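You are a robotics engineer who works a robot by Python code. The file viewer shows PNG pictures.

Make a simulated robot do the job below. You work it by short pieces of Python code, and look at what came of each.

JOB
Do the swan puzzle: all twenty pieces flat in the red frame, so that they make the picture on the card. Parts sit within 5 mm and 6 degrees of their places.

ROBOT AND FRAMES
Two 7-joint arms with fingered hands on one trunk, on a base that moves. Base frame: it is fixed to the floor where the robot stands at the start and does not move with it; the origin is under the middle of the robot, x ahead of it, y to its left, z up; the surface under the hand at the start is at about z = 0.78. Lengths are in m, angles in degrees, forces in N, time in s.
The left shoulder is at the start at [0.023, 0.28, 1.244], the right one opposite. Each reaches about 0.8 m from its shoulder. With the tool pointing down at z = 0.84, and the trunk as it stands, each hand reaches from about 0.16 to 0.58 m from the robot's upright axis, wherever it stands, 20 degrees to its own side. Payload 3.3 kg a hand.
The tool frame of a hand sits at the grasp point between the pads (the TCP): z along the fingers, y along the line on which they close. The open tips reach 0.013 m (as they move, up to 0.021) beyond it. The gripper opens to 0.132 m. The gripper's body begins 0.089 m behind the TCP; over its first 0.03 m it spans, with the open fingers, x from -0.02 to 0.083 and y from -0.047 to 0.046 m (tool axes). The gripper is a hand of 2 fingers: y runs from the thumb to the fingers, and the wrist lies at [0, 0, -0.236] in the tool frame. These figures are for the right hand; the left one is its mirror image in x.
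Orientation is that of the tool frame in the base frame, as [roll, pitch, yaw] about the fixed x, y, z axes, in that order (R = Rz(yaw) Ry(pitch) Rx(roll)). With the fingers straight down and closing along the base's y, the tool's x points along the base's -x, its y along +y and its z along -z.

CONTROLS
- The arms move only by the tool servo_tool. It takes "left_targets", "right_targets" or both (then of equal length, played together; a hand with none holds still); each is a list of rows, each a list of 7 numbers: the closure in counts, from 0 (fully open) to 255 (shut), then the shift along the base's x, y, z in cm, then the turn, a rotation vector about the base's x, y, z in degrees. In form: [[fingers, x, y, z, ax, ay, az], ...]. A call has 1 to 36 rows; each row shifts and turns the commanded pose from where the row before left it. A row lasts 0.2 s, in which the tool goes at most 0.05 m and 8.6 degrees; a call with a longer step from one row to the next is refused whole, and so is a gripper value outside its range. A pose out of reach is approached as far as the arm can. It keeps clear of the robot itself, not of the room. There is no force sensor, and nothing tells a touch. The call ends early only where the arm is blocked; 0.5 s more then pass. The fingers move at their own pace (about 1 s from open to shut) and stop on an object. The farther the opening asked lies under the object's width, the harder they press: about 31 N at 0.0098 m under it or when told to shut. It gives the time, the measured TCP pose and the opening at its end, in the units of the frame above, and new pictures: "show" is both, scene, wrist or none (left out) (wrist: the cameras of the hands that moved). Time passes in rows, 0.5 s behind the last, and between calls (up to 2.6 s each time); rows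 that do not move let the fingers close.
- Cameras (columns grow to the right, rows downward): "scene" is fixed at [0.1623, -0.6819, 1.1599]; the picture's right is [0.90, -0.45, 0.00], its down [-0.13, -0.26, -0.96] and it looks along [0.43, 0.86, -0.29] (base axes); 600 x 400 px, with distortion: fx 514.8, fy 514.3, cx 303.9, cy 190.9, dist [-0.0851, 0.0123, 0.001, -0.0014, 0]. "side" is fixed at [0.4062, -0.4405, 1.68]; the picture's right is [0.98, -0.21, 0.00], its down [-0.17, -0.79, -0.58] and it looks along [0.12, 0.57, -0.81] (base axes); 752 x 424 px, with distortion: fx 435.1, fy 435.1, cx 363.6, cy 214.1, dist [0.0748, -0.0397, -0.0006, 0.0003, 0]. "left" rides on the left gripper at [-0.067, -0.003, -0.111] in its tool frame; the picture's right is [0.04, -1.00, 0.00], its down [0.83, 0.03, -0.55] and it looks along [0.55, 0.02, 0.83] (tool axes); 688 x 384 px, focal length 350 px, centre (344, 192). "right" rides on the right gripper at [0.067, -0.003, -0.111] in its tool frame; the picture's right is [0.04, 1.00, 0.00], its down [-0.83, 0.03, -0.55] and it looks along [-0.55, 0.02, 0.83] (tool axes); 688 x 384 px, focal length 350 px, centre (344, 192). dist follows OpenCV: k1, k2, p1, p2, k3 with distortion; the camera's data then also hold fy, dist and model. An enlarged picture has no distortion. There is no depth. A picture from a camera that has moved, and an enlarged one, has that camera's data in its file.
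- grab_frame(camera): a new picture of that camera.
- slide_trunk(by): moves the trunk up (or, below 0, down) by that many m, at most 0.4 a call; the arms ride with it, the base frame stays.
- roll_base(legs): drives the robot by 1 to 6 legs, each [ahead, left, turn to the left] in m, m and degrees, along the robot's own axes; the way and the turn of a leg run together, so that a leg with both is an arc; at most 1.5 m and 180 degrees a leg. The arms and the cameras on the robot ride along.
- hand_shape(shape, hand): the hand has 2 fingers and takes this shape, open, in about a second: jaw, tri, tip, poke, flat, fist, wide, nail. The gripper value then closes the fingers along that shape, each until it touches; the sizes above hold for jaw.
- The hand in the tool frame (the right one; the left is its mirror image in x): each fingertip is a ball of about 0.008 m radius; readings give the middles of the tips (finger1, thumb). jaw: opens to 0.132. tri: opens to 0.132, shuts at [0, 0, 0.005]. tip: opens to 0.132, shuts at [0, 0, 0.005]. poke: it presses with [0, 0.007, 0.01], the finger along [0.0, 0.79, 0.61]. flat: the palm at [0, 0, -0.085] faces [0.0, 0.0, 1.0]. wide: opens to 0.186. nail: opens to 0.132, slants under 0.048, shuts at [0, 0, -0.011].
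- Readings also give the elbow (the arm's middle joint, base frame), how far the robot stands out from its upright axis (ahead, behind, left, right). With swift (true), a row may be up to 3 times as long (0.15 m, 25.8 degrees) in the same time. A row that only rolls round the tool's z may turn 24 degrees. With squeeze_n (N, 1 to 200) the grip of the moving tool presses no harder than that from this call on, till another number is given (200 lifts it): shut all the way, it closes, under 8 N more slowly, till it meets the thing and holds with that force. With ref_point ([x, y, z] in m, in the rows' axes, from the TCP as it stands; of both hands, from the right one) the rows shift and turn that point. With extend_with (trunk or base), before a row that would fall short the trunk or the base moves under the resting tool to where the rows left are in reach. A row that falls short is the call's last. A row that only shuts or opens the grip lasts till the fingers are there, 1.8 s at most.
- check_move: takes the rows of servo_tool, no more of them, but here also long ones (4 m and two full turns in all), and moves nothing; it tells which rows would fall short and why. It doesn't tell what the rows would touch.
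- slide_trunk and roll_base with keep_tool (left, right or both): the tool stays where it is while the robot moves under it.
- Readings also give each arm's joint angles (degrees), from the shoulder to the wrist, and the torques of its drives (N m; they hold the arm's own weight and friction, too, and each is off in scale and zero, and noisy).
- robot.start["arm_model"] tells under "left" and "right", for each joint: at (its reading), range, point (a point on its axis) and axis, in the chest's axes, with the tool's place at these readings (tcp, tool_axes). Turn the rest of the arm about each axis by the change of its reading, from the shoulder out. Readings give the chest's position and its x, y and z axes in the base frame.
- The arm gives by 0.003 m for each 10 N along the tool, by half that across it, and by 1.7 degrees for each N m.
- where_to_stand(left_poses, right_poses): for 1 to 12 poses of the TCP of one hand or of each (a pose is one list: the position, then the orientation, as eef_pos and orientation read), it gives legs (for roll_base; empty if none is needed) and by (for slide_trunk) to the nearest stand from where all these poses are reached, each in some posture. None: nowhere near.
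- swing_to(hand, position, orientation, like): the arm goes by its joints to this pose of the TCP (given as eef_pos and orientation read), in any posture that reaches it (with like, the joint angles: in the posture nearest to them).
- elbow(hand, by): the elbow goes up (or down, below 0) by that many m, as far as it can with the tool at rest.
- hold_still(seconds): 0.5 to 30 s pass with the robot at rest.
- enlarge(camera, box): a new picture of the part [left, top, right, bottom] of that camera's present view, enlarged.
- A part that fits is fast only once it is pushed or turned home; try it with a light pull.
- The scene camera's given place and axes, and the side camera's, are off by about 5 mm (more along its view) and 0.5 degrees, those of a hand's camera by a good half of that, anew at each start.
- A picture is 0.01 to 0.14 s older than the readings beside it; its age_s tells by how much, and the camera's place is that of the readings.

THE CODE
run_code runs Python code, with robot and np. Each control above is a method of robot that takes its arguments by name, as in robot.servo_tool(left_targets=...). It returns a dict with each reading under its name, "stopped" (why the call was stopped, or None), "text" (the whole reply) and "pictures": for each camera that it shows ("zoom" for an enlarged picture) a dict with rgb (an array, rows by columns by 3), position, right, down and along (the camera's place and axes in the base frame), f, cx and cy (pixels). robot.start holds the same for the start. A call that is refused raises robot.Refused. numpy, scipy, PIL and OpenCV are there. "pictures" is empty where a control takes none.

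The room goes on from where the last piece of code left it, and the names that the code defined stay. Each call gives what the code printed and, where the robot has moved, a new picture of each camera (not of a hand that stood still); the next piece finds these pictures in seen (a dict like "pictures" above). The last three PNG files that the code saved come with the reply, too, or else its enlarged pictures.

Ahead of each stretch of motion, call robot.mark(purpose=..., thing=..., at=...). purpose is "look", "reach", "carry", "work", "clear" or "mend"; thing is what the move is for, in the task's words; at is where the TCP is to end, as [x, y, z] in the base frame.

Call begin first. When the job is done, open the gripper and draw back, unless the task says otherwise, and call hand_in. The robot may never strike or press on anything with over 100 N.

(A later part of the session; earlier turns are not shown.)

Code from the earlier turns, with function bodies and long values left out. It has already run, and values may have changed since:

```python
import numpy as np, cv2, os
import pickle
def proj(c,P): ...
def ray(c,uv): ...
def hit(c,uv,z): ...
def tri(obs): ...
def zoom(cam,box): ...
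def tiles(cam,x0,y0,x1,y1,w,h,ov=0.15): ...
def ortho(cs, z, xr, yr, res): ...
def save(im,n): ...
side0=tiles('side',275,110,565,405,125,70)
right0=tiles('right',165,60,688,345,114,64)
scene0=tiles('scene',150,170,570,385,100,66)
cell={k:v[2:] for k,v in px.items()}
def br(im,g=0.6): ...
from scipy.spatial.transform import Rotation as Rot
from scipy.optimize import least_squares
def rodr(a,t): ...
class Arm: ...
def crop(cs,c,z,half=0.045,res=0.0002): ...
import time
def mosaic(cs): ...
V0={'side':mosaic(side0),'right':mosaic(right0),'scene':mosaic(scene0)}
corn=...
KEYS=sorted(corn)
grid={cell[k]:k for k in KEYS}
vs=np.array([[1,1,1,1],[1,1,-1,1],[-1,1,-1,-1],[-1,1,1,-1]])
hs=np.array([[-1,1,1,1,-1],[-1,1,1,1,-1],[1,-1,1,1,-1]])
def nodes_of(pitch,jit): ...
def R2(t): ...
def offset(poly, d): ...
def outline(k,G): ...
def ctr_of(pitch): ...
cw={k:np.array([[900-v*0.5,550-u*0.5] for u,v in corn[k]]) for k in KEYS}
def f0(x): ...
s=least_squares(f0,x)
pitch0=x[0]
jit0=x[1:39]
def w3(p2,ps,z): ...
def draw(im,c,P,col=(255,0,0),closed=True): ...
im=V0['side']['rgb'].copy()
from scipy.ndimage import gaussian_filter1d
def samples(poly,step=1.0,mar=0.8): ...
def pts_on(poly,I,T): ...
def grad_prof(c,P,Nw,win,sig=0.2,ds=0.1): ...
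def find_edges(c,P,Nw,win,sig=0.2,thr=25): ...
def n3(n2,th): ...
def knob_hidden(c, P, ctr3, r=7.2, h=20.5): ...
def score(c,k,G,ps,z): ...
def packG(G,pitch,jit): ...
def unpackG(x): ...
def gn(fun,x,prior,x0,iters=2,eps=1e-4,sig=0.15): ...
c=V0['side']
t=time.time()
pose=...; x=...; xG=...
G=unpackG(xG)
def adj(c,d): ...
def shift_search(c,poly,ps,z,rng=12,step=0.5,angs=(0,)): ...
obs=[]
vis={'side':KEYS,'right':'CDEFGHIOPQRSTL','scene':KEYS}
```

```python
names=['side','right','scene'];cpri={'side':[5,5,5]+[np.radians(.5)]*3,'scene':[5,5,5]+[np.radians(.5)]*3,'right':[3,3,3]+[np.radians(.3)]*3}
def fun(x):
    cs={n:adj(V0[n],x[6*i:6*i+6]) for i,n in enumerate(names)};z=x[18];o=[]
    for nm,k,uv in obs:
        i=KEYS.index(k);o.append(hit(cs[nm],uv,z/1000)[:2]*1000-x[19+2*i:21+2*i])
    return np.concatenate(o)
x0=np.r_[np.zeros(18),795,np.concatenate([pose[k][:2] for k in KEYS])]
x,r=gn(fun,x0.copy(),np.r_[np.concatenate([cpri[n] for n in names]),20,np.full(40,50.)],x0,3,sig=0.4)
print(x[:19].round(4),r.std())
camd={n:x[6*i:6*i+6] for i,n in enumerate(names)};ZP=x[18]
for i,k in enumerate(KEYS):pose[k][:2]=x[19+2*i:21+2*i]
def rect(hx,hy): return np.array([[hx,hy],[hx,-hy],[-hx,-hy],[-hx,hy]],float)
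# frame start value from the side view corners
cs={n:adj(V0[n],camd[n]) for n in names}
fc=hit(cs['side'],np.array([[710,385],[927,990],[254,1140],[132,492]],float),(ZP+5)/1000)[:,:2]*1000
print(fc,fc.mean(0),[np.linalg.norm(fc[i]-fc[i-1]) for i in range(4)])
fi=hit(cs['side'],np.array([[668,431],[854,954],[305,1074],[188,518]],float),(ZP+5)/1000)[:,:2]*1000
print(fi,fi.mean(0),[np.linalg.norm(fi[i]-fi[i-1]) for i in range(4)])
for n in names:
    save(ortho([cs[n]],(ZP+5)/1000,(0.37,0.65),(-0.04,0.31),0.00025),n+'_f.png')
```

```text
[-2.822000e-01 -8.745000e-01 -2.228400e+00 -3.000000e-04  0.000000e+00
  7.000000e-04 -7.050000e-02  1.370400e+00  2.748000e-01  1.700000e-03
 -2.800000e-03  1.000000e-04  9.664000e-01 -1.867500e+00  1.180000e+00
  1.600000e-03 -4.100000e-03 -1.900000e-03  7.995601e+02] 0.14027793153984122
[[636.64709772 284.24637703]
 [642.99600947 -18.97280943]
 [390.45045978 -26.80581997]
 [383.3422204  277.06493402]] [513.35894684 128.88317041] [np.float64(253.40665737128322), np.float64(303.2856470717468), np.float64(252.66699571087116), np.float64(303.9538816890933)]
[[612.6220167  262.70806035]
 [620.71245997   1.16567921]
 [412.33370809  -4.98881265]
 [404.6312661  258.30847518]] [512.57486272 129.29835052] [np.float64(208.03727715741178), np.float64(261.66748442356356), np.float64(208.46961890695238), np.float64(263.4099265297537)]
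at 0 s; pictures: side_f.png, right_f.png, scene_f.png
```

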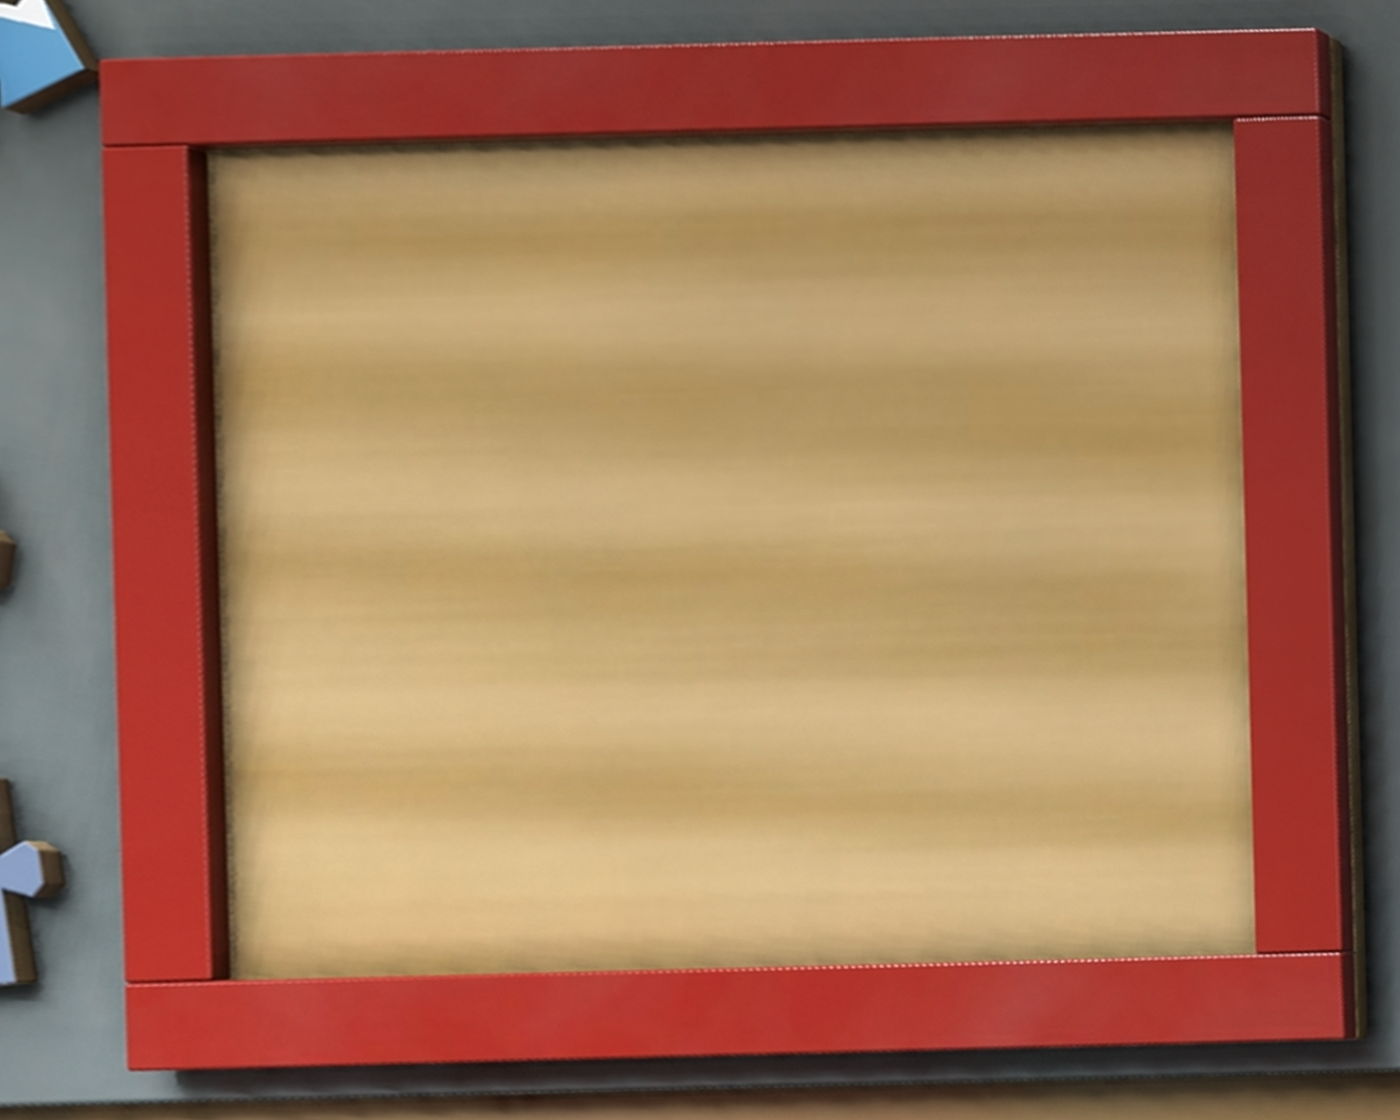

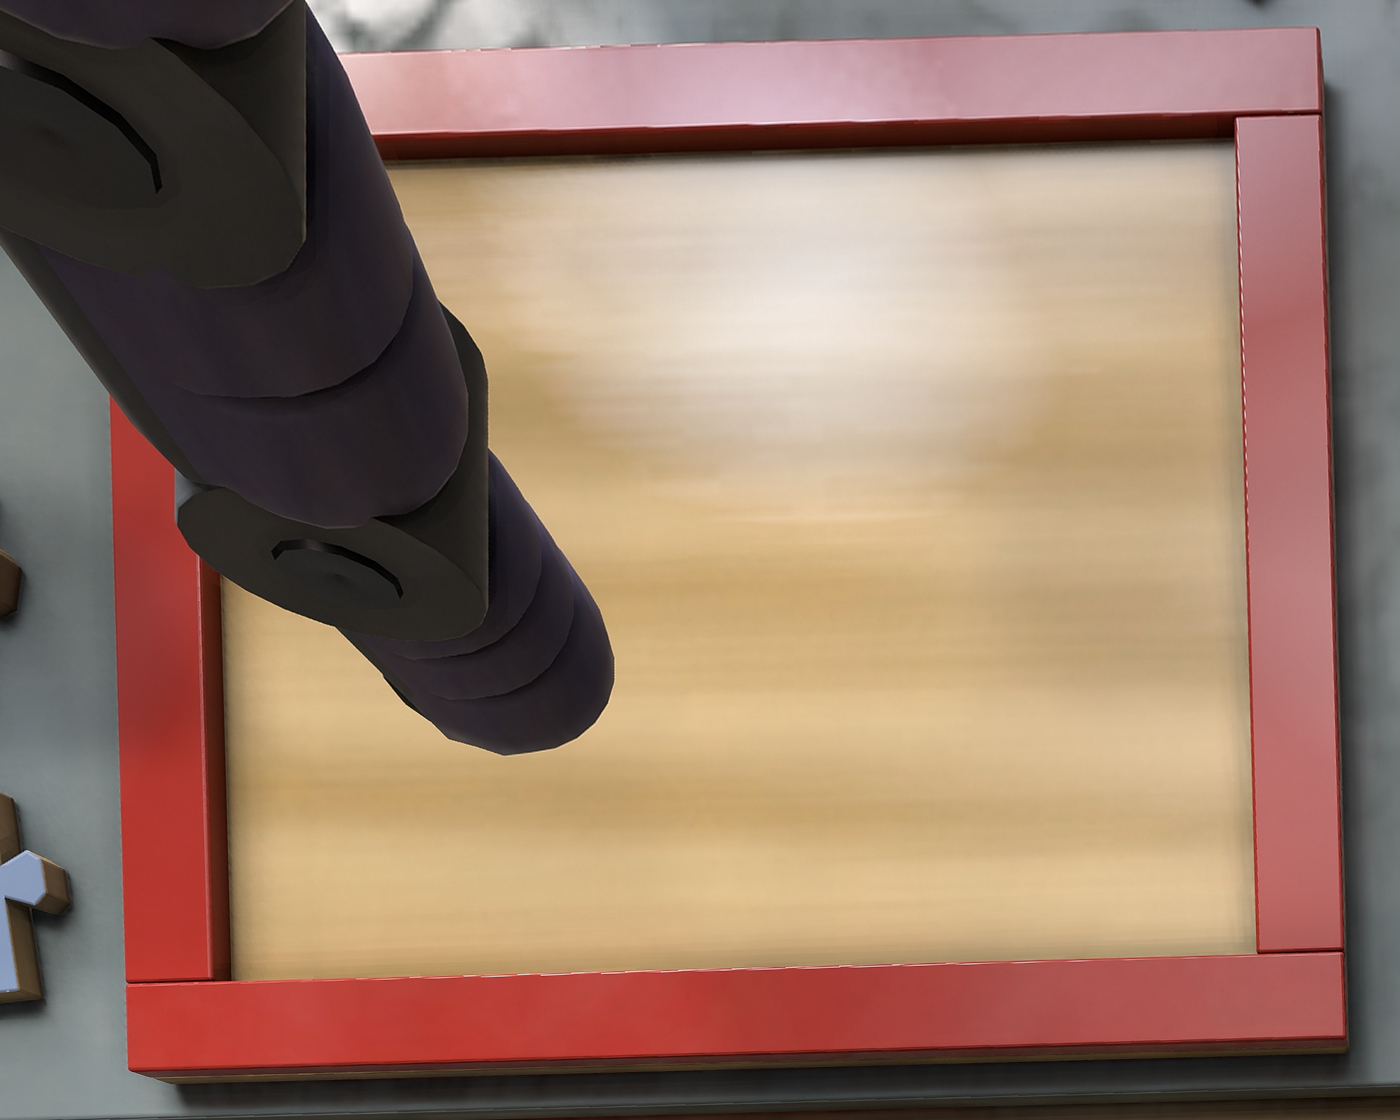

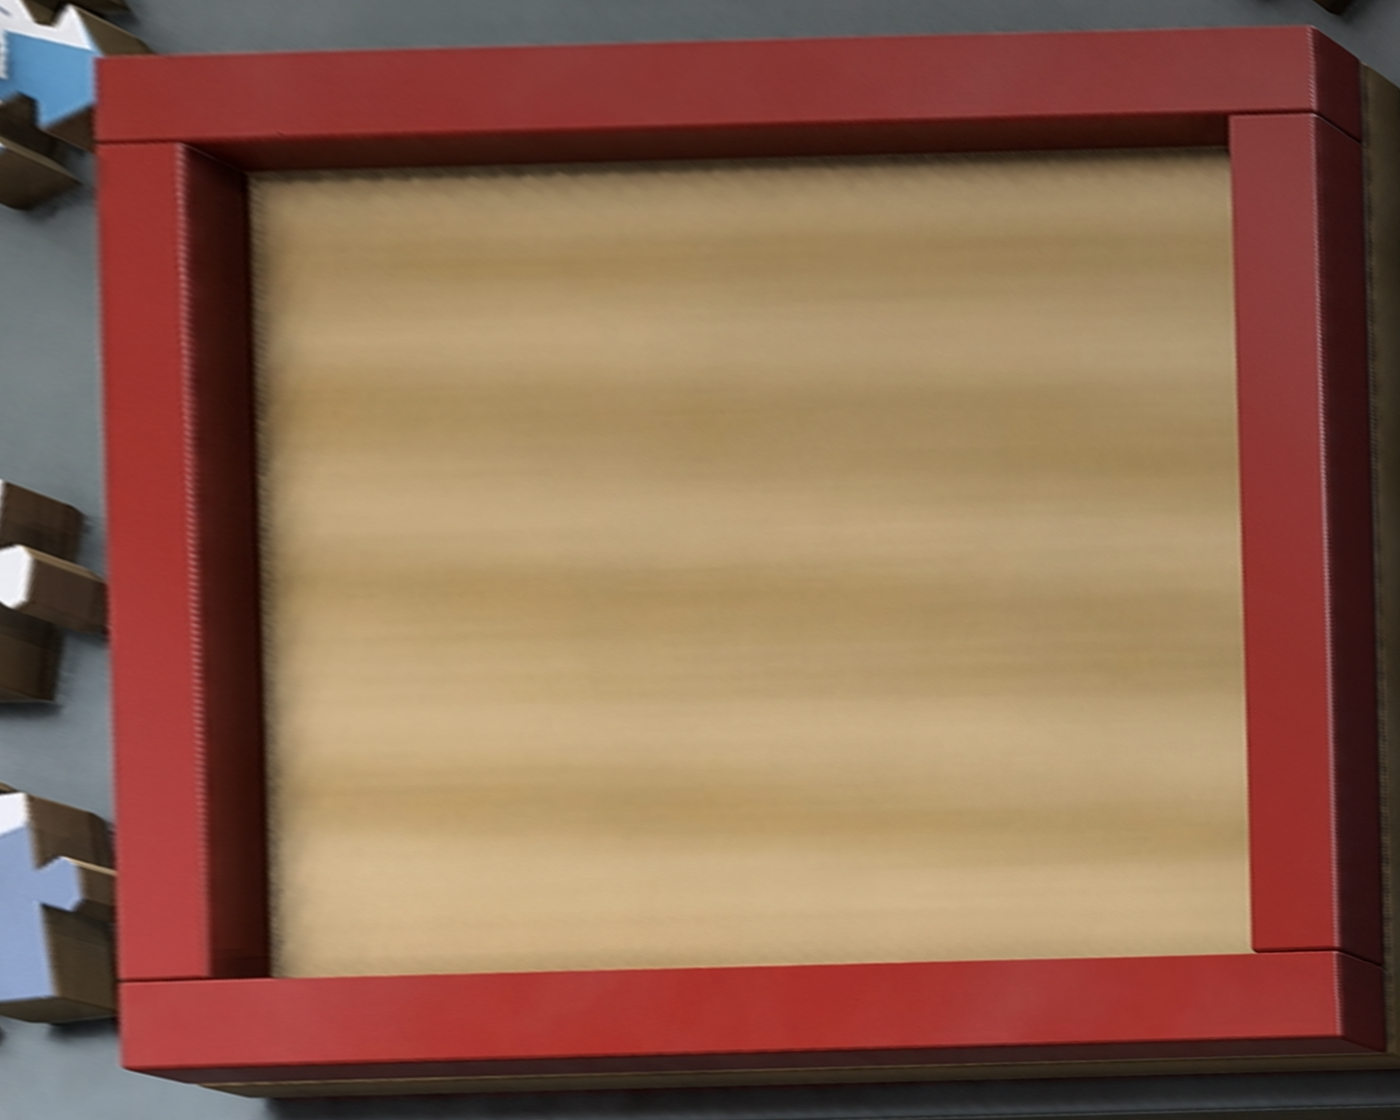

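```python
xG[0:70]*=1;xG[0]=52.2
FR=np.array([513.2,129.0,np.radians(1.5)]);FD=np.array([104.7,130.9,126.3,152.2]);ZF=ZP+4.4
def facing(c,P,Nw): return ((c['position']-P)*Nw).sum(1)>0
t=time.time()
for win in (1.0,0.7,0.5):
    G=unpackG(xG);cs={n:adj(V0[n],camd[n]) for n in names};meas=[];fm=[]
    for nm in names:
        c=cs[nm]
        for k in vis[nm]:
            poly=outline(k,G);I,T=samples(poly,1.3);p,n=pts_on(poly,I,T);P=w3(p,pose[k],ZP)
            uv,ok,so,b=find_edges(c,P,n3(n,pose[k][2]),win,0.25 if nm!='right' else 0.18,thr=20);ok&=~knob_hidden(c,P,pose[k][:2]/1000)
            meas.append((nm,k,I[ok],T[ok],uv[ok]))
        for q in (0,1):
            poly=rect(*FD[2*q:2*q+2]);I,T=samples(poly,2,3);p,n=pts_on(poly,I,T);P=w3(p,FR,ZF)
            uv,ok,so,b=find_edges(c,P,n3(n,FR[2]),win+.2,0.25,thr=15);fm.append((nm,q,I[ok],T[ok],uv[ok]))
    def fun(x):
        xg=x[:110].copy();xg[70:101]=1;xg[107:110]=xg[106];G=unpackG(xg);o=[];cs={n:adj(V0[n],x[170+6*i:176+6*i]) for i,n in enumerate(names)};ol={k:outline(k,G) for k in KEYS}
        for nm,k,I,T,uv in meas:
            i=KEYS.index(k);p,n=pts_on(ol[k],I,T);ps=x[110+3*i:113+3*i];m=hit(cs[nm],uv,x[188]/1000)[:,:2]*1000
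            o.append((((m-ps[:2])@R2(ps[2])-p)*n).sum(1)*(0.6 if nm=='scene' else 1))
        for nm,q,I,T,uv in fm:
            p,n=pts_on(rect(*x[193+2*q:195+2*q]),I,T);ps=x[190:193];m=hit(cs[nm],uv,x[189]/1000)[:,:2]*1000
            o.append((((m-ps[:2])@R2(ps[2])-p)*n).sum(1)*0.6)
        return np.concatenate(o)
    x=np.r_[xG,np.concatenate([pose[k] for k in KEYS]),np.concatenate([camd[n] for n in names]),ZP,ZF,FR,FD]
    x0=x.copy();x0[170:188]=0
    pr=np.r_[1,np.full(38,1.),np.full(31,1.),np.full(31,0.1),np.full(5,1.),0.3,0.3,0.3,0.001,np.tile([5,5,0.03],20),np.concatenate([cpri[n] for n in names])/3,20,20,9,9,.1,np.full(4,3)]
    x,r=gn(fun,x,pr,x0,1,eps=1e-5);xG=x[:110].copy();xG[70:101]=1;xG[107:110]=xG[106];pose={k:x[110+3*i:113+3*i] for i,k in enumerate(KEYS)}
    camd={n:x[170+6*i:176+6*i] for i,n in enumerate(names)};ZP,ZF=x[188:190];FR=x[190:193];FD=x[193:197]
    print(win,len(r),np.median(np.abs(r)).round(3),r.std().round(3),xG[0],xG[101:107].round(2),ZP,ZF,FR,FD*2,time.time()-t)
G=unpackG(xG);cs={n:adj(V0[n],camd[n]) for n in names};print(camd)
# thickness: bottom edges seen by the right and scene cameras
for nm in('right','scene'):
    sc=[]
    for th in np.arange(4,10,0.25):
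        s_=0
        for k in 'STQROPI':
            poly=outline(k,G);I,T=samples(poly);p,n=pts_on(poly,I,T);P=w3(p,pose[k],ZP-th);Nw=n3(n,pose[k][2]);f=facing(cs[nm],P,Nw)&(np.linalg.norm(poly[(I+1)%len(poly)]-poly[I],axis=1)>12)
            s,g,v=grad_prof(cs[nm],P[f],Nw[f],0.1);s_+=g.mean(1).sum()
        sc.append((round(s_),th))
    print(nm,sorted(sc)[-3:])
    sc=[]
    for th in np.arange(3,10,0.25):
        poly=rect(*FD[:2]);I,T=samples(poly);p,n=pts_on(poly,I,T);P=w3(p,FR,ZF-th);Nw=-n3(n,FR[2]);f=facing(cs[nm],P,Nw)
        s,g,v=grad_prof(cs[nm],P[f],Nw[f],0.1);sc.append((round(g.mean(1).sum()),th))
    print(nm,'rim',sorted(sc)[-3:])
def circ(r,n=40): a=-np.arange(n)*2*np.pi/n;return np.c_[r*np.cos(a),r*np.sin(a)]
def cut(im,c,P,h=200):
    u,v=proj(c,P).astype(int);o=cv2.copyMakeBorder(im,h,h,h,h,cv2.BORDER_CONSTANT)[max(v,0):v+2*h,max(u,0):u+2*h];return cv2.resize(o,(480,480),interpolation=cv2.INTER_CUBIC)
rows=[]
for nm in names:
    im=V0[nm]['rgb'].copy();c=cs[nm]
    for k in 'TOP':
        draw(im,c,w3(outline(k,G),pose[k],ZP));draw(im,c,w3(circ(6),pose[k],ZP),(255,255,0));draw(im,c,w3(circ(5),pose[k],ZP+18),(0,255,255))
    rows.append(np.hstack([cut(im,c,np.r_[pose[k][:2],ZP]/1000,{'side':110,'right':170,'scene':170}[nm]) for k in 'TOP']))
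save(np.vstack(rows),'a.png')
```

```text
1.0 11957 0.073 0.2 51.023696123207124 [ 4.54  7.47  6.81  4.58 10.29  0.39] 808.4627815153414 813.6235506353106 [5.10131698e+02 1.24076687e+02 2.60573208e-02] [205.78573819 256.52499233 247.51543591 298.31507483] 3.1278367042541504
0.7 11995 0.074 0.162 50.68470745559261 [ 4.51  7.41  6.77  4.48 10.22  0.39] 811.4569611152817 816.8585009057895 [5.07614188e+02 1.20565417e+02 2.63663147e-02] [204.92317557 254.57544906 245.8077683  296.26378759] 6.336466312408447
0.5 11673 0.072 0.137 50.62360975179549 [ 4.49  7.4   6.76  4.48 10.21  0.39] 812.043261161707 817.5228130644532 [5.06436429e+02 1.19181629e+02 2.64422786e-02] [204.81034752 254.28002526 245.48804876 295.94828651] 9.417802095413208
{'side': array([-1.70098564e+00,  4.30298028e+00, -1.29597671e+01, -3.14806997e-04,
        2.46044936e-03,  7.31435814e-04]), 'right': array([ 2.70633465e-01, -3.91333933e+00,  3.09418295e+00,  2.02710903e-03,
       -1.63152086e-03, -2.23808672e-04]), 'scene': array([ 3.79917204e+00,  9.47155787e+00,  4.35612776e+00,  1.64220255e-03,
       -3.43173705e-03, -2.04126296e-03])}
right [(17149, np.float64(6.25)), (17346, np.float64(6.75)), (17656, np.float64(6.5))]
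right rim [(19286, np.float64(9.0)), (20287, np.float64(9.5)), (20588, np.float64(9.25))]
scene [(13028, np.float64(9.0)), (13424, np.float64(8.5)), (13689, np.float64(8.75))]
scene rim [(12929, np.float64(6.0)), (15361, np.float64(6.5)), (18829, np.float64(6.25))]
at 0 s; pictures: a.png
```

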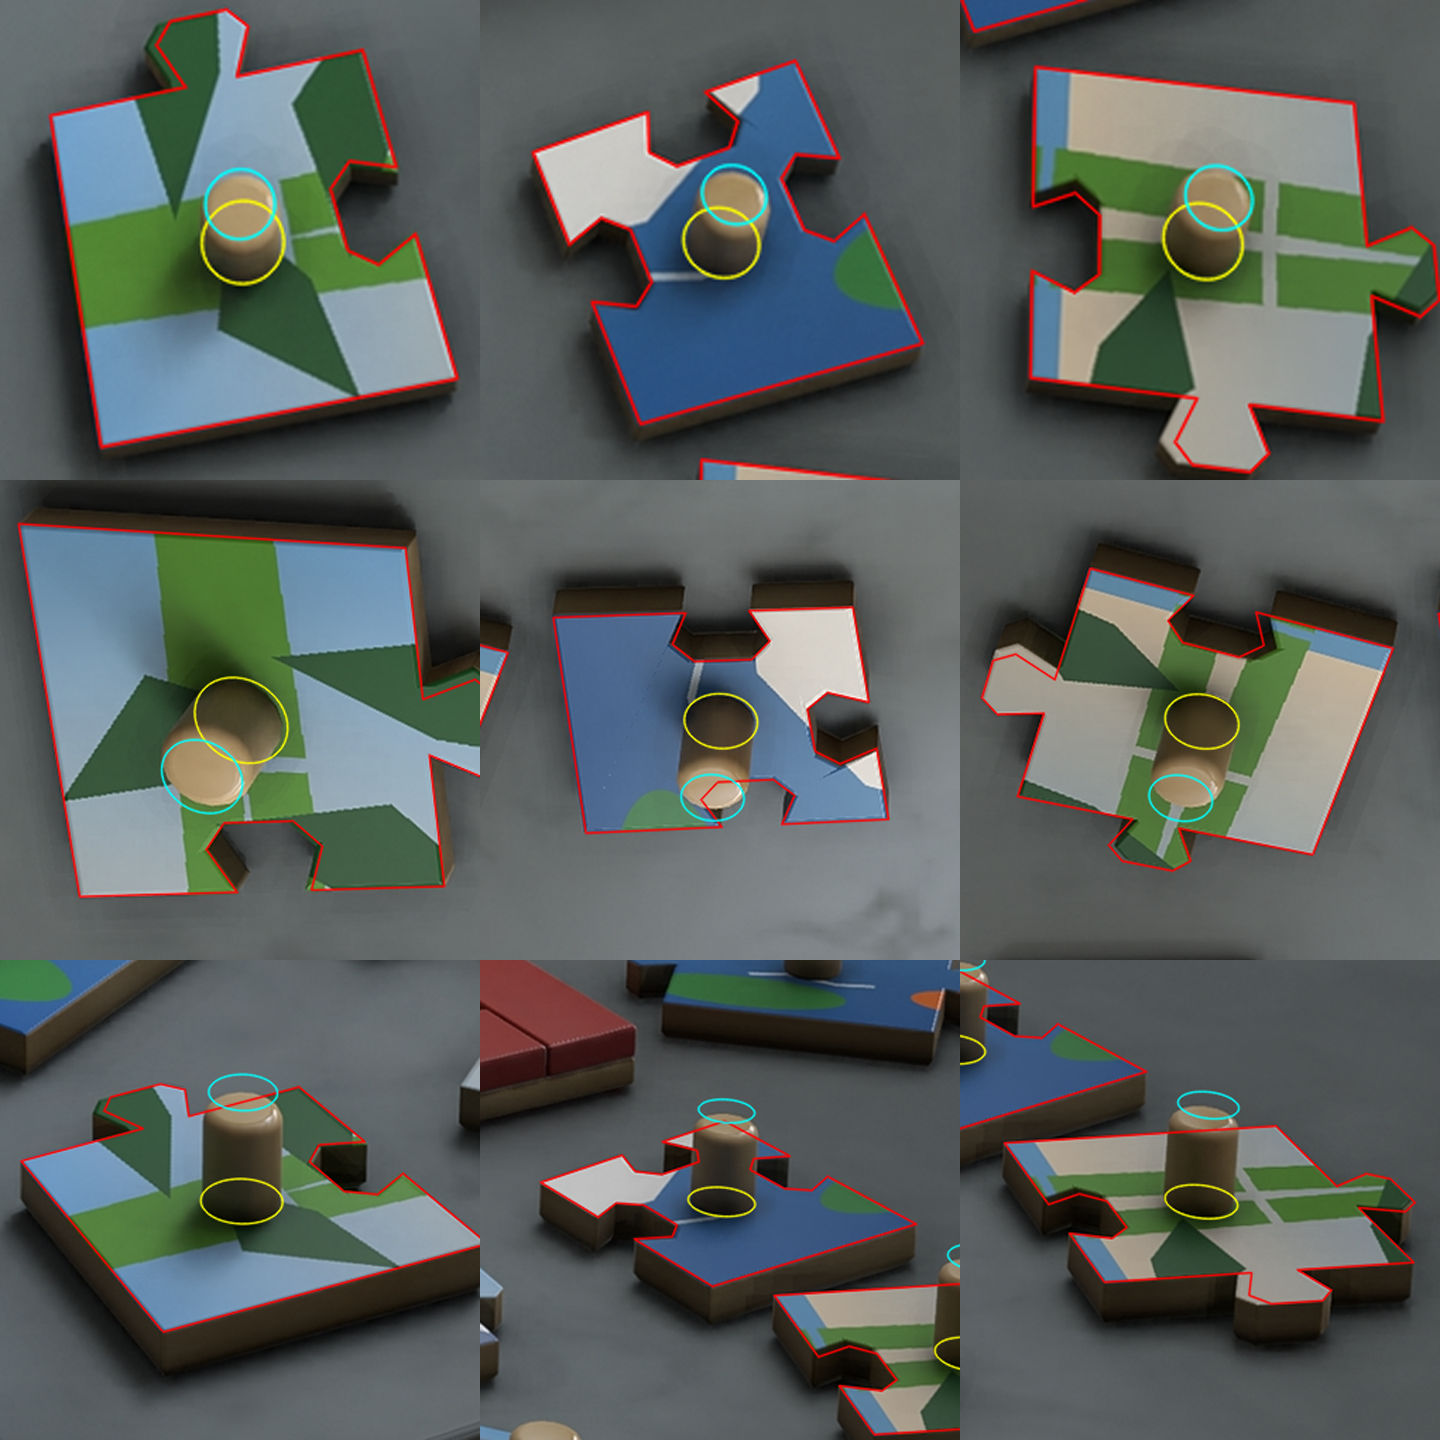

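```python
def outline(k,G):
    r,c=cell[k];N=G['N'];cs=[N[r,c],N[r,c+1],N[r+1,c+1],N[r+1,c]]
    info=[(16+(r-1)*5+c,-hs[r-1,c],1) if r>0 else None,(r*4+c,vs[r,c],1) if c<4 else None,(16+r*5+c,hs[r,c],-1) if r<3 else None,(r*4+c-1,-vs[r,c-1],-1) if c>0 else None]
    P=[];D=[]
    for i in range(4):
        a,b=cs[i],cs[(i+1)%4];P.append(a);D.append(G['g'][0] if info[i] else G['g'][3])
        if info[i]:
            j,s,dr=info[i];e=(b-a)/np.linalg.norm(b-a);n=np.array([-e[1],e[0]])*s
            m=(a+b)/2+e*dr*G['off'][j];wn,wh,dh,wt,dt=np.array(G['shape'])*np.array([G['sc'][j],G['sc'][j],1,G['sc'][j],1])
            for u,v in[(-wn,0),(-wh,dh),(-wt,dt),(wt,dt),(wh,dh),(wn,0)]:P.append(m+u*e+v*n)
            D+= [G['g'][1] if s>0 else G['g'][2]]*5+[G['g'][0]]
    return offset(np.array(P),np.array(D))-G['ctr'][k]
def edge_pieces(j): return [grid[(j//4,j%4)],grid[(j//4,j%4+1)]] if j<16 else [grid[((j-16)//5,(j-16)%5)],grid[((j-16)//5+1,(j-16)%5)]]
for j in range(31):
    best=[];o0=G['off'][j];G['off']=G['off'].copy();G['sc']=G['sc'].copy()
    for o in o0+np.arange(-1.2,1.21,0.3):
        for w in np.arange(0.8,1.25,0.05):
            G['off'][j]=o;G['sc'][j]=w;best.append((sum(score(cs['side'],k,G,pose[k],ZP) for k in edge_pieces(j)),o,w))
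    _,G['off'][j],G['sc'][j]=max(best)
print(G['sc'].round(2));xG[39:70]=G['off'];xG[70:101]=G['sc']
t=time.time()
for win in (0.8,0.7,0.5,0.5):
    G=unpackG(xG);cs={n:adj(V0[n],camd[n]) for n in names};meas=[];fm=[]
    for nm in names:
        c=cs[nm]
        for k in vis[nm]:
            poly=outline(k,G);I,T=samples(poly,1.3);p,n=pts_on(poly,I,T);P=w3(p,pose[k],ZP)
            uv,ok,so,b=find_edges(c,P,n3(n,pose[k][2]),win,0.25 if nm!='right' else 0.18,thr=20);ok&=~knob_hidden(c,P,pose[k][:2]/1000,h=16.5)
            meas.append((nm,k,I[ok],T[ok],uv[ok]))
        for q in (0,1):
            poly=rect(*FD[2*q:2*q+2]);I,T=samples(poly,2,3);p,n=pts_on(poly,I,T);P=w3(p,FR,ZF)
            uv,ok,so,b=find_edges(c,P,n3(n,FR[2]),win+.2,0.25,thr=15);fm.append((nm,q,I[ok],T[ok],uv[ok]))
    def fun(x):
        xg=x[:110].copy();xg[107:110]=xg[106];G=unpackG(xg);o=[];cs={n:adj(V0[n],x[170+6*i:176+6*i]) for i,n in enumerate(names)};ol={k:outline(k,G) for k in KEYS}
        for nm,k,I,T,uv in meas:
            i=KEYS.index(k);p,n=pts_on(ol[k],I,T);ps=x[110+3*i:113+3*i];m=hit(cs[nm],uv,x[188]/1000)[:,:2]*1000
            o.append((((m-ps[:2])@R2(ps[2])-p)*n).sum(1)*(0.6 if nm=='scene' else 1))
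        for nm,q,I,T,uv in fm:
            p,n=pts_on(rect(*x[193+2*q:195+2*q]),I,T);ps=x[190:193];m=hit(cs[nm],uv,x[189]/1000)[:,:2]*1000
            o.append((((m-ps[:2])@R2(ps[2])-p)*n).sum(1)*0.6)
        return np.concatenate(o)*52/x[0]
    x=np.r_[xG,np.concatenate([pose[k] for k in KEYS]),np.concatenate([camd[n] for n in names]),ZP,ZF,FR,FD]
    x0=x.copy();x0[170:188]=0;x0[0]=52
    pr=np.r_[0.001,np.full(38,1.),np.full(31,1.),np.full(31,0.1),np.full(5,1.),0.3,0.3,0.3,0.001,np.tile([15,15,0.03],20),np.concatenate([cpri[n] for n in names])/3,20,20,19,19,.1,np.full(4,9)]
    x,r=gn(fun,x,pr,x0,2,eps=1e-5);xG=x[:110].copy();xG[107:110]=xG[106];pose={k:x[110+3*i:113+3*i] for i,k in enumerate(KEYS)}
    camd={n:x[170+6*i:176+6*i] for i,n in enumerate(names)};ZP,ZF=x[188:190];FR=x[190:193];FD=x[193:197]
    print(win,len(r),np.median(np.abs(r)).round(3),r.std().round(3),xG[0],xG[101:107].round(2),ZP,ZF,FR,FD*2,time.time()-t)
G=unpackG(xG);cs={n:adj(V0[n],camd[n]) for n in names};print(camd,G['sc'].round(2))
def unwarp(c,ps,z,half=40,res=0.25):
    ax=np.arange(half,-half,-res);X,Y=np.meshgrid(ax,ax,indexing='ij');P=w3(np.c_[X.ravel(),Y.ravel()],ps,z).reshape(X.shape+(3,))
    uv=proj(c,P).astype(np.float32);return cv2.remap(c['rgb'],uv[...,0],uv[...,1],cv2.INTER_CUBIC)
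def dl(im,p,half=40,res=0.25,col=(255,0,0)):
    cv2.polylines(im,[np.round((half-p[:,::-1])/res*16).astype(np.int32)],True,col,1,cv2.LINE_AA,4);return im
save(np.vstack([np.hstack([dl(dl(unwarp(cs['side'],pose[grid[r,c]],ZP),outline(grid[r,c],G)),circ(6.1),col=(255,255,0)) for c in range(5)]) for r in range(4)]),'a.png')
```

```text
[1.15 0.95 1.05 1.15 1.15 0.95 0.95 1.05 0.95 1.05 1.15 1.05 1.15 1.15
 1.05 1.05 0.95 1.15 0.95 1.15 1.15 1.15 1.05 1.   0.95 1.05 1.15 1.05
 1.15 1.1  0.95]
0.8 12588 0.074 0.16 51.99998040186128 [ 4.66  7.46  6.98  4.65 10.49  0.4 ] 799.3956137853794 805.0520568580808 [5.11548439e+02 1.28614880e+02 2.64349570e-02] [210.42921869 261.2375586  252.13196667 304.05747384] 7.532142877578735
0.7 12885 0.073 0.149 51.99999423368718 [ 4.67  7.44  6.98  4.65 10.49  0.39] 799.3239090675178 804.9872474127264 [5.11964657e+02 1.29089457e+02 2.64561176e-02] [210.45615791 261.26698078 252.15831139 304.08236877] 15.390958309173584
0.5 12676 0.069 0.129 51.99999519241151 [ 4.67  7.44  6.98  4.65 10.49  0.39] 799.3675078981522 805.039609928371 [5.11994179e+02 1.29146251e+02 2.65933891e-02] [210.513348   261.28027679 252.16222442 304.08827384] 23.085932970046997
0.5 12638 0.067 0.125 51.99999579508888 [ 4.67  7.44  6.98  4.65 10.49  0.38] 799.4319205732329 805.1085258357247 [5.11983574e+02 1.29159698e+02 2.66156285e-02] [210.52260976 261.2725359  252.13751285 304.079184  ] 29.595750331878662
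{'side': array([ 9.47977371e-01, -1.08135001e+00, -2.48439414e+00, -9.05075093e-06,
        2.25249255e-03,  7.02818279e-04]), 'right': array([-3.78128165e-01,  1.15018333e+00,  4.36053874e-01,  2.26905385e-03,
       -1.70954708e-03, -1.03807081e-04]), 'scene': array([ 1.05451888e-01, -2.12069727e+00,  1.27223434e+00,  1.70467422e-03,
       -3.50487946e-03, -2.04363775e-03])} [1.12 0.94 1.   1.12 1.2  0.96 0.99 1.06 0.95 1.07 1.15 0.98 1.16 1.2
 1.07 1.01 0.93 1.17 0.94 1.06 1.19 1.2  0.95 1.01 0.96 1.11 1.2  1.04
 1.17 1.08 0.91]
at 0 s; pictures: a.png
```

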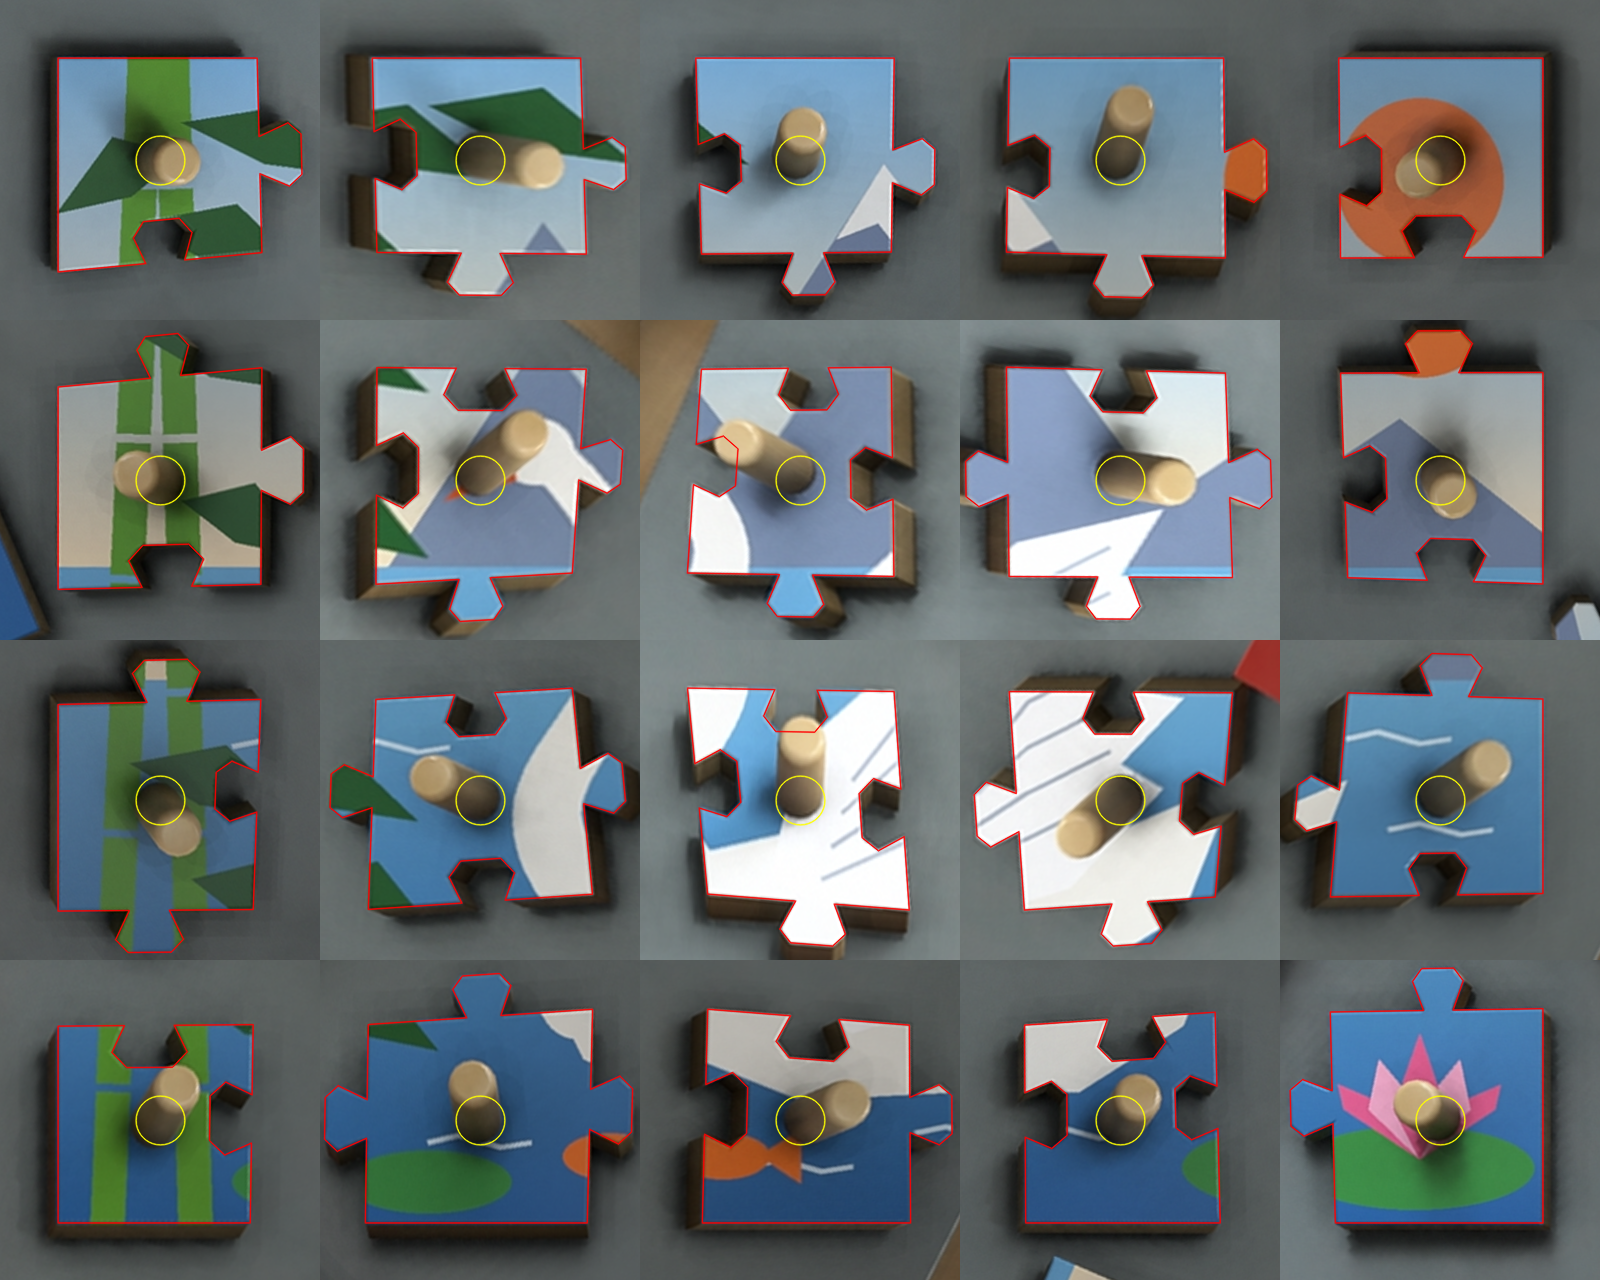

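```python
pickle.dump(dict(xG=xG,pose=pose,camd=camd,ZP=ZP,ZF=ZF,FR=FR,FD=FD),open('model.pkl','wb'))
def goal(k): return np.r_[FR[:2]+R2(FR[2])@G['ctr'][k],FR[2]]
for k in KEYS: print(k,cell[k],pose[k][:2].round(1),'turn',np.round((np.degrees(FR[2]-pose[k][2])+180)%360-180),goal(k)[:2].round(1))
t=time.time()
r=robot.check_move(right_targets=[[0,5,-25,-15,0,0,0],[0,0,0,-9,0,0,0],[0,-10,-20,0,0,0,0],[0,-20,-10,0,0,0,0]]);print(r,time.time()-t)
t=time.time()
r=robot.check_move(right_targets=[[0,0,-5,-15,0,0,0],[0,0,0,-9,0,0,0],[0,0,0,0,0,0,-90],[0,0,0,0,0,0,-90]]);print(r,time.time()-t)
r=robot.check_move(right_targets=[[0,0,-5,-15,0,0,0],[0,0,0,-9,0,0,0],[0,0,0,0,0,0,90],[0,0,0,0,0,0,90],[0,0,0,0,0,0,90]]);print(r,time.time()-t)
```

```text
A (0, 1) [747.8 382.7] turn -166.0 [588.6 183.2]
B (2, 4) [785.2 281.1] turn -117.0 [488.8  24.5]
C (0, 3) [787.8 165.9] turn -74.0 [591.3  79.3]
D (3, 2) [797.5  47.4] turn -117.0 [434.  127.1]
E (2, 0) [ 805.  -155.4] turn -177.0 [483.2 232.4]
F (2, 1) [705.2 177.4] turn 3.0 [484.6 180.4]
G (3, 0) [709.7  92.4] turn -91.0 [431.2 231. ]
H (3, 1) [700.3  -1.4] turn -46.0 [432.6 179.1]
I (0, 4) [ 715.1 -169.1] turn 87.0 [592.7  27.3]
J (2, 3) [643.8 330.4] turn 61.0 [487.4  76.5]
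K (1, 1) [571.8 436.6] turn -128.0 [536.6 181.8]
L (2, 2) [509.8 353. ] turn -84.0 [486.  128.5]
M (1, 2) [451.3 443.1] turn -23.0 [538.  129.9]
N (1, 3) [428.1 342.6] turn 174.0 [539.4  77.9]
O (3, 3) [617.4 -83.1] turn -93.0 [435.4  75.1]
P (1, 0) [ 621.1 -151.2] turn 20.0 [535.2 233.8]
Q (0, 2) [528.7 -86.8] turn -86.0 [590.  131.2]
R (1, 4) [ 523.7 -166.2] turn 142.0 [540.7  25.9]
S (3, 4) [442.7 -84.5] turn -27.0 [436.8  23.1]
T (0, 0) [ 439.9 -177.5] turn -177.0 [587.2 235.2]
{'stopped': None, 'text': 'every row is in reach\nright fingertips at the last pose, as now bent (base frame): [[0.092, -0.526, 0.82], [0.092, -0.674, 0.82]]', 'every row is in reach': '', 'right fingertips at the last pose, as now bent (base frame)': [[0.092, -0.526, 0.82], [0.092, -0.674, 0.82]], 'pictures': {}} 0.11136651039123535
{'stopped': None, 'text': 'right hand would fall short: row 4 (row 4: joint 5, 7 at its end (1 is at the shoulder); short by 0.001 m and 86.0 degrees; another posture of the arm reaches the last pose; with extend_with the robot looks for a place from which the rows are in reach)\nright fingertips at the last pose, as now bent (base frame): [[0.342, -0.174, 0.82], [0.342, -0.026, 0.82]]', 'right hand would fall short': 'row 4 (row 4: joint 5, 7 at its end (1 is at the shoulder); short by 0.001 m and 86.0 degrees; another posture of the arm reaches the last pose; with extend_with the robot looks for a place from which the rows are in reach)', 'right fingertips at the last pose, as now bent (base frame)': [[0.342, -0.174, 0.82], [0.342, -0.026, 0.82]], 'pictures': {}} 0.5379781723022461
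{'stopped': None, 'text': 'every row is in reach\nright fingertips at the last pose, as now bent (base frame): [[0.416, -0.1, 0.82], [0.268, -0.1, 0.82]]', 'every row is in reach': '', 'right fingertips at the last pose, as now bent (base frame)': [[0.416, -0.1, 0.82], [0.268, -0.1, 0.82]], 'pictures': {}} 0.7407119274139404
at 0 s; pictures: scene, side
```

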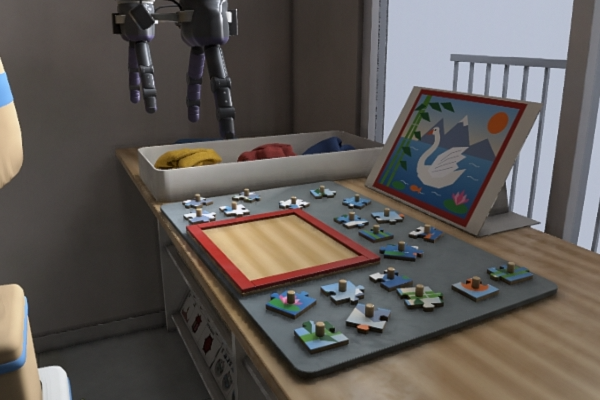

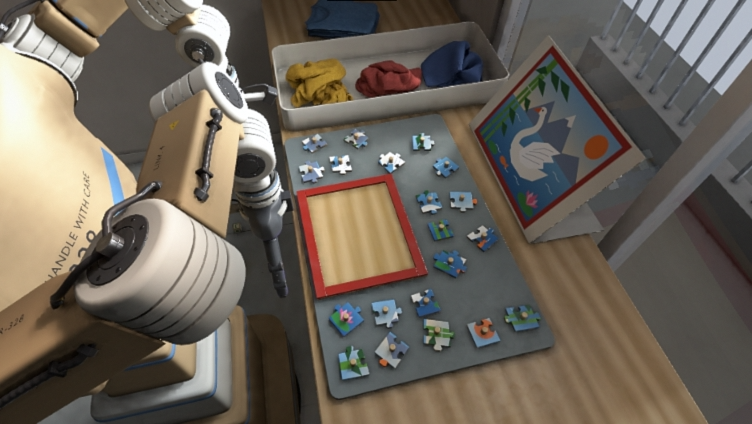

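```python
p0=np.array(robot.start['right_eef_pos']);t=time.time()
xs_=np.arange(0.55,-0.16,-0.05);ys_=np.arange(0.10,-0.81,-0.05);RM={}
for dz in (-0.51,-0.43,-0.35):
    z=1.243+dz;hub=np.array([0.30,-0.40,z]);M=np.zeros((len(xs_),len(ys_)),bool)
    for i,x in enumerate(xs_):
        for j,y in enumerate(ys_):
            d=np.hypot(x-0.02,y+0.28)
            if d>0.53: continue
            r=robot.check_move(right_targets=[[0,*((hub-p0)*100),0,0,40],[0,*((np.array([x,y,z])-hub)*100),0,0,0]])
            M[i,j]='every row is in reach' in r['text']
    RM[dz]=M;print(dz,time.time()-t)
    for i,x in enumerate(xs_): print('%5.2f'%x,''.join('#' if m else '.' for m in M[i]))
```

```text
-0.51 65.30740118026733
 0.55 ...................
 0.50 .......##..........
 0.45 ....#########......
 0.40 ...###########.....
 0.35 ...#############...
 0.30 ..##############...
 0.25 ..###############..
 0.20 ..###############..
 0.15 .....#############.
 0.10 ......############.
 0.05 ......############.
-0.00 .......###########.
-0.05 ........##########.
-0.10 ......############.
-0.15 .......##########..
-0.43 123.530690908432
 0.55 ...................
 0.50 .....#######.......
 0.45 ...###########.....
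 0.40 ...############....
 0.35 ..##############...
 0.30 ..###############..
 0.25 ..################.
 0.20 ..################.
 0.15 ......############.
 0.10 ..........#########
 0.05 ...........########
-0.00 ...........#######.
-0.05 ...........#######.
-0.10 ...........#######.
-0.15 ...........######..
-0.35 179.80849623680115
 0.55 ...................
 0.50 ....########.......
 0.45 ...###########.....
 0.40 ..#############....
 0.35 ..##############...
 0.30 ..###############..
 0.25 ..################.
 0.20 ..####....########.
 0.15 ...........#######.
 0.10 ............#######
 0.05 ............#######
-0.00 ............#######
-0.05 .............######
-0.10 .............#####.
-0.15 .............#####.
at 0 s; pictures: scene, side
```

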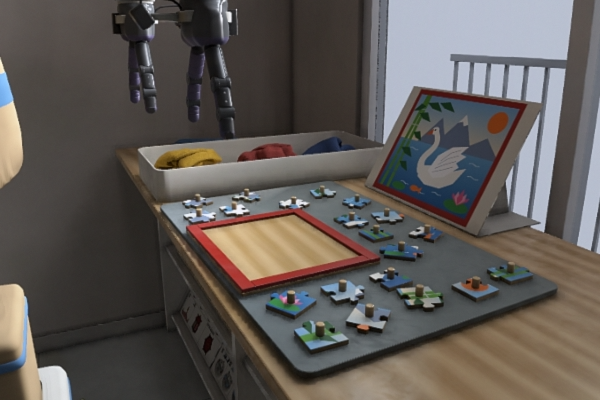

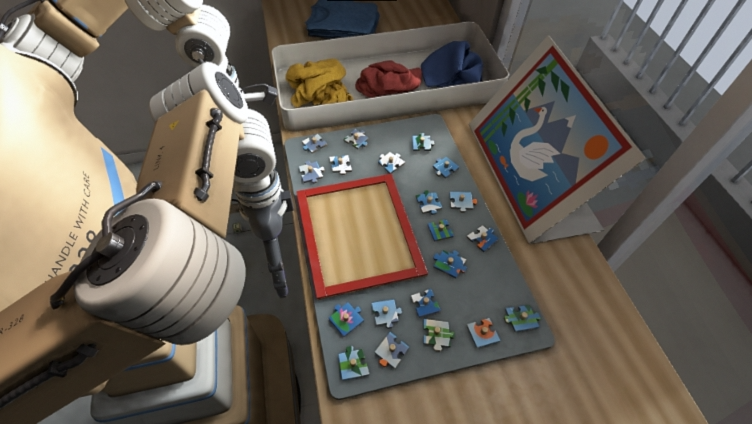

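```python
stands=[((0.15,0.19,15),'SOTPQR'),((0.15,0.15,45),'IEGHFD'),((0.15,0.385,40),'CABJNKLM')]
def tochest(st,p): return R2(-np.radians(st[2]))@(np.array(p[:2])/1000-st[:2])
for tr in (0.04,0.065):
  for st,ks in stands:
    for k in ks:
        a=tochest(st,pose[k]);b=tochest(st,goal(k));hub=np.array([0.30,-0.30,0.86-tr])
        W=[hub,np.r_[a,0.85-tr],np.r_[a,0.812-tr],np.r_[a,0.855-tr],np.r_[b,0.855-tr],np.r_[b,0.818-tr]]
        rows=[];p=p0
        for i,w in enumerate(W): rows.append([0,*((w-p)*100),0,0,50 if i==0 else 0]);p=w
        r=robot.check_move(right_targets=rows)
        print(tr,k,a.round(2),b.round(2),np.hypot(*(a-[.02,-.28])).round(2),np.hypot(*(b-[.02,-.28])).round(2),r['text'].split('\n')[0][:130])
```

```text
0.04 S [ 0.21 -0.34] [ 0.23 -0.24] 0.2 0.22 every row is in reach
0.04 O [ 0.38 -0.38] [ 0.25 -0.18] 0.38 0.25 every row is in reach
0.04 T [ 0.18 -0.43] [ 0.43 -0.07] 0.22 0.46 every row is in reach
0.04 P [ 0.37 -0.45] [ 0.38 -0.06] 0.39 0.43 every row is in reach
0.04 Q [ 0.29 -0.37] [ 0.41 -0.17] 0.29 0.4 every row is in reach
0.04 R [ 0.27 -0.44] [ 0.33 -0.26] 0.3 0.32 every row is in reach
0.04 I [ 0.17 -0.63] [ 0.23 -0.4 ] 0.38 0.24 every row is in reach
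0.04 E [ 0.25 -0.68] [ 0.29 -0.18] 0.46 0.29 every row is in reach
0.04 G [ 0.35 -0.44] [ 0.26 -0.14] 0.37 0.27 every row is in reach
0.04 H [ 0.28 -0.5 ] [ 0.22 -0.18] 0.34 0.22 every row is in reach
0.04 F [ 0.41 -0.37] [ 0.26 -0.22] 0.4 0.25 every row is in reach
0.04 D [ 0.39 -0.53] [ 0.18 -0.22] 0.44 0.18 every row is in reach
0.04 C [ 0.35 -0.58] [ 0.14 -0.52] 0.44 0.27 every row is in reach
0.04 A [ 0.46 -0.39] [ 0.21 -0.44] 0.45 0.24 every row is in reach
0.04 B [ 0.42 -0.49] [ 0.03 -0.49] 0.45 0.21 every row is in reach
0.04 J [ 0.34 -0.36] [ 0.06 -0.45] 0.33 0.18 every row is in reach
0.04 N [ 0.19 -0.21] [ 0.1  -0.49] 0.18 0.22 every row is in reach
0.04 K [ 0.36 -0.23] [ 0.17 -0.4 ] 0.34 0.19 every row is in reach
0.04 L [ 0.26 -0.26] [ 0.09 -0.41] 0.24 0.15 every row is in reach
0.04 M [ 0.27 -0.15] [ 0.13 -0.44] 0.28 0.2 every row is in reach
0.065 S [ 0.21 -0.34] [ 0.23 -0.24] 0.2 0.22 every row is in reach
0.065 O [ 0.38 -0.38] [ 0.25 -0.18] 0.38 0.25 every row is in reach
0.065 T [ 0.18 -0.43] [ 0.43 -0.07] 0.22 0.46 every row is in reach
0.065 P [ 0.37 -0.45] [ 0.38 -0.06] 0.39 0.43 every row is in reach
0.065 Q [ 0.29 -0.37] [ 0.41 -0.17] 0.29 0.4 every row is in reach
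0.065 R [ 0.27 -0.44] [ 0.33 -0.26] 0.3 0.32 every row is in reach
0.065 I [ 0.17 -0.63] [ 0.23 -0.4 ] 0.38 0.24 every row is in reach
0.065 E [ 0.25 -0.68] [ 0.29 -0.18] 0.46 0.29 every row is in reach
0.065 G [ 0.35 -0.44] [ 0.26 -0.14] 0.37 0.27 every row is in reach
0.065 H [ 0.28 -0.5 ] [ 0.22 -0.18] 0.34 0.22 every row is in reach
0.065 F [ 0.41 -0.37] [ 0.26 -0.22] 0.4 0.25 every row is in reach
0.065 D [ 0.39 -0.53] [ 0.18 -0.22] 0.44 0.18 every row is in reach
0.065 C [ 0.35 -0.58] [ 0.14 -0.52] 0.44 0.27 every row is in reach
0.065 A [ 0.46 -0.39] [ 0.21 -0.44] 0.45 0.24 every row is in reach
0.065 B [ 0.42 -0.49] [ 0.03 -0.49] 0.45 0.21 every row is in reach
0.065 J [ 0.34 -0.36] [ 0.06 -0.45] 0.33 0.18 every row is in reach
0.065 N [ 0.19 -0.21] [ 0.1  -0.49] 0.18 0.22 every row is in reach
0.065 K [ 0.36 -0.23] [ 0.17 -0.4 ] 0.34 0.19 every row is in reach
0.065 L [ 0.26 -0.26] [ 0.09 -0.41] 0.24 0.15 every row is in reach
0.065 M [ 0.27 -0.15] [ 0.13 -0.44] 0.28 0.2 every row is in reach
at 0 s; pictures: scene, side
```

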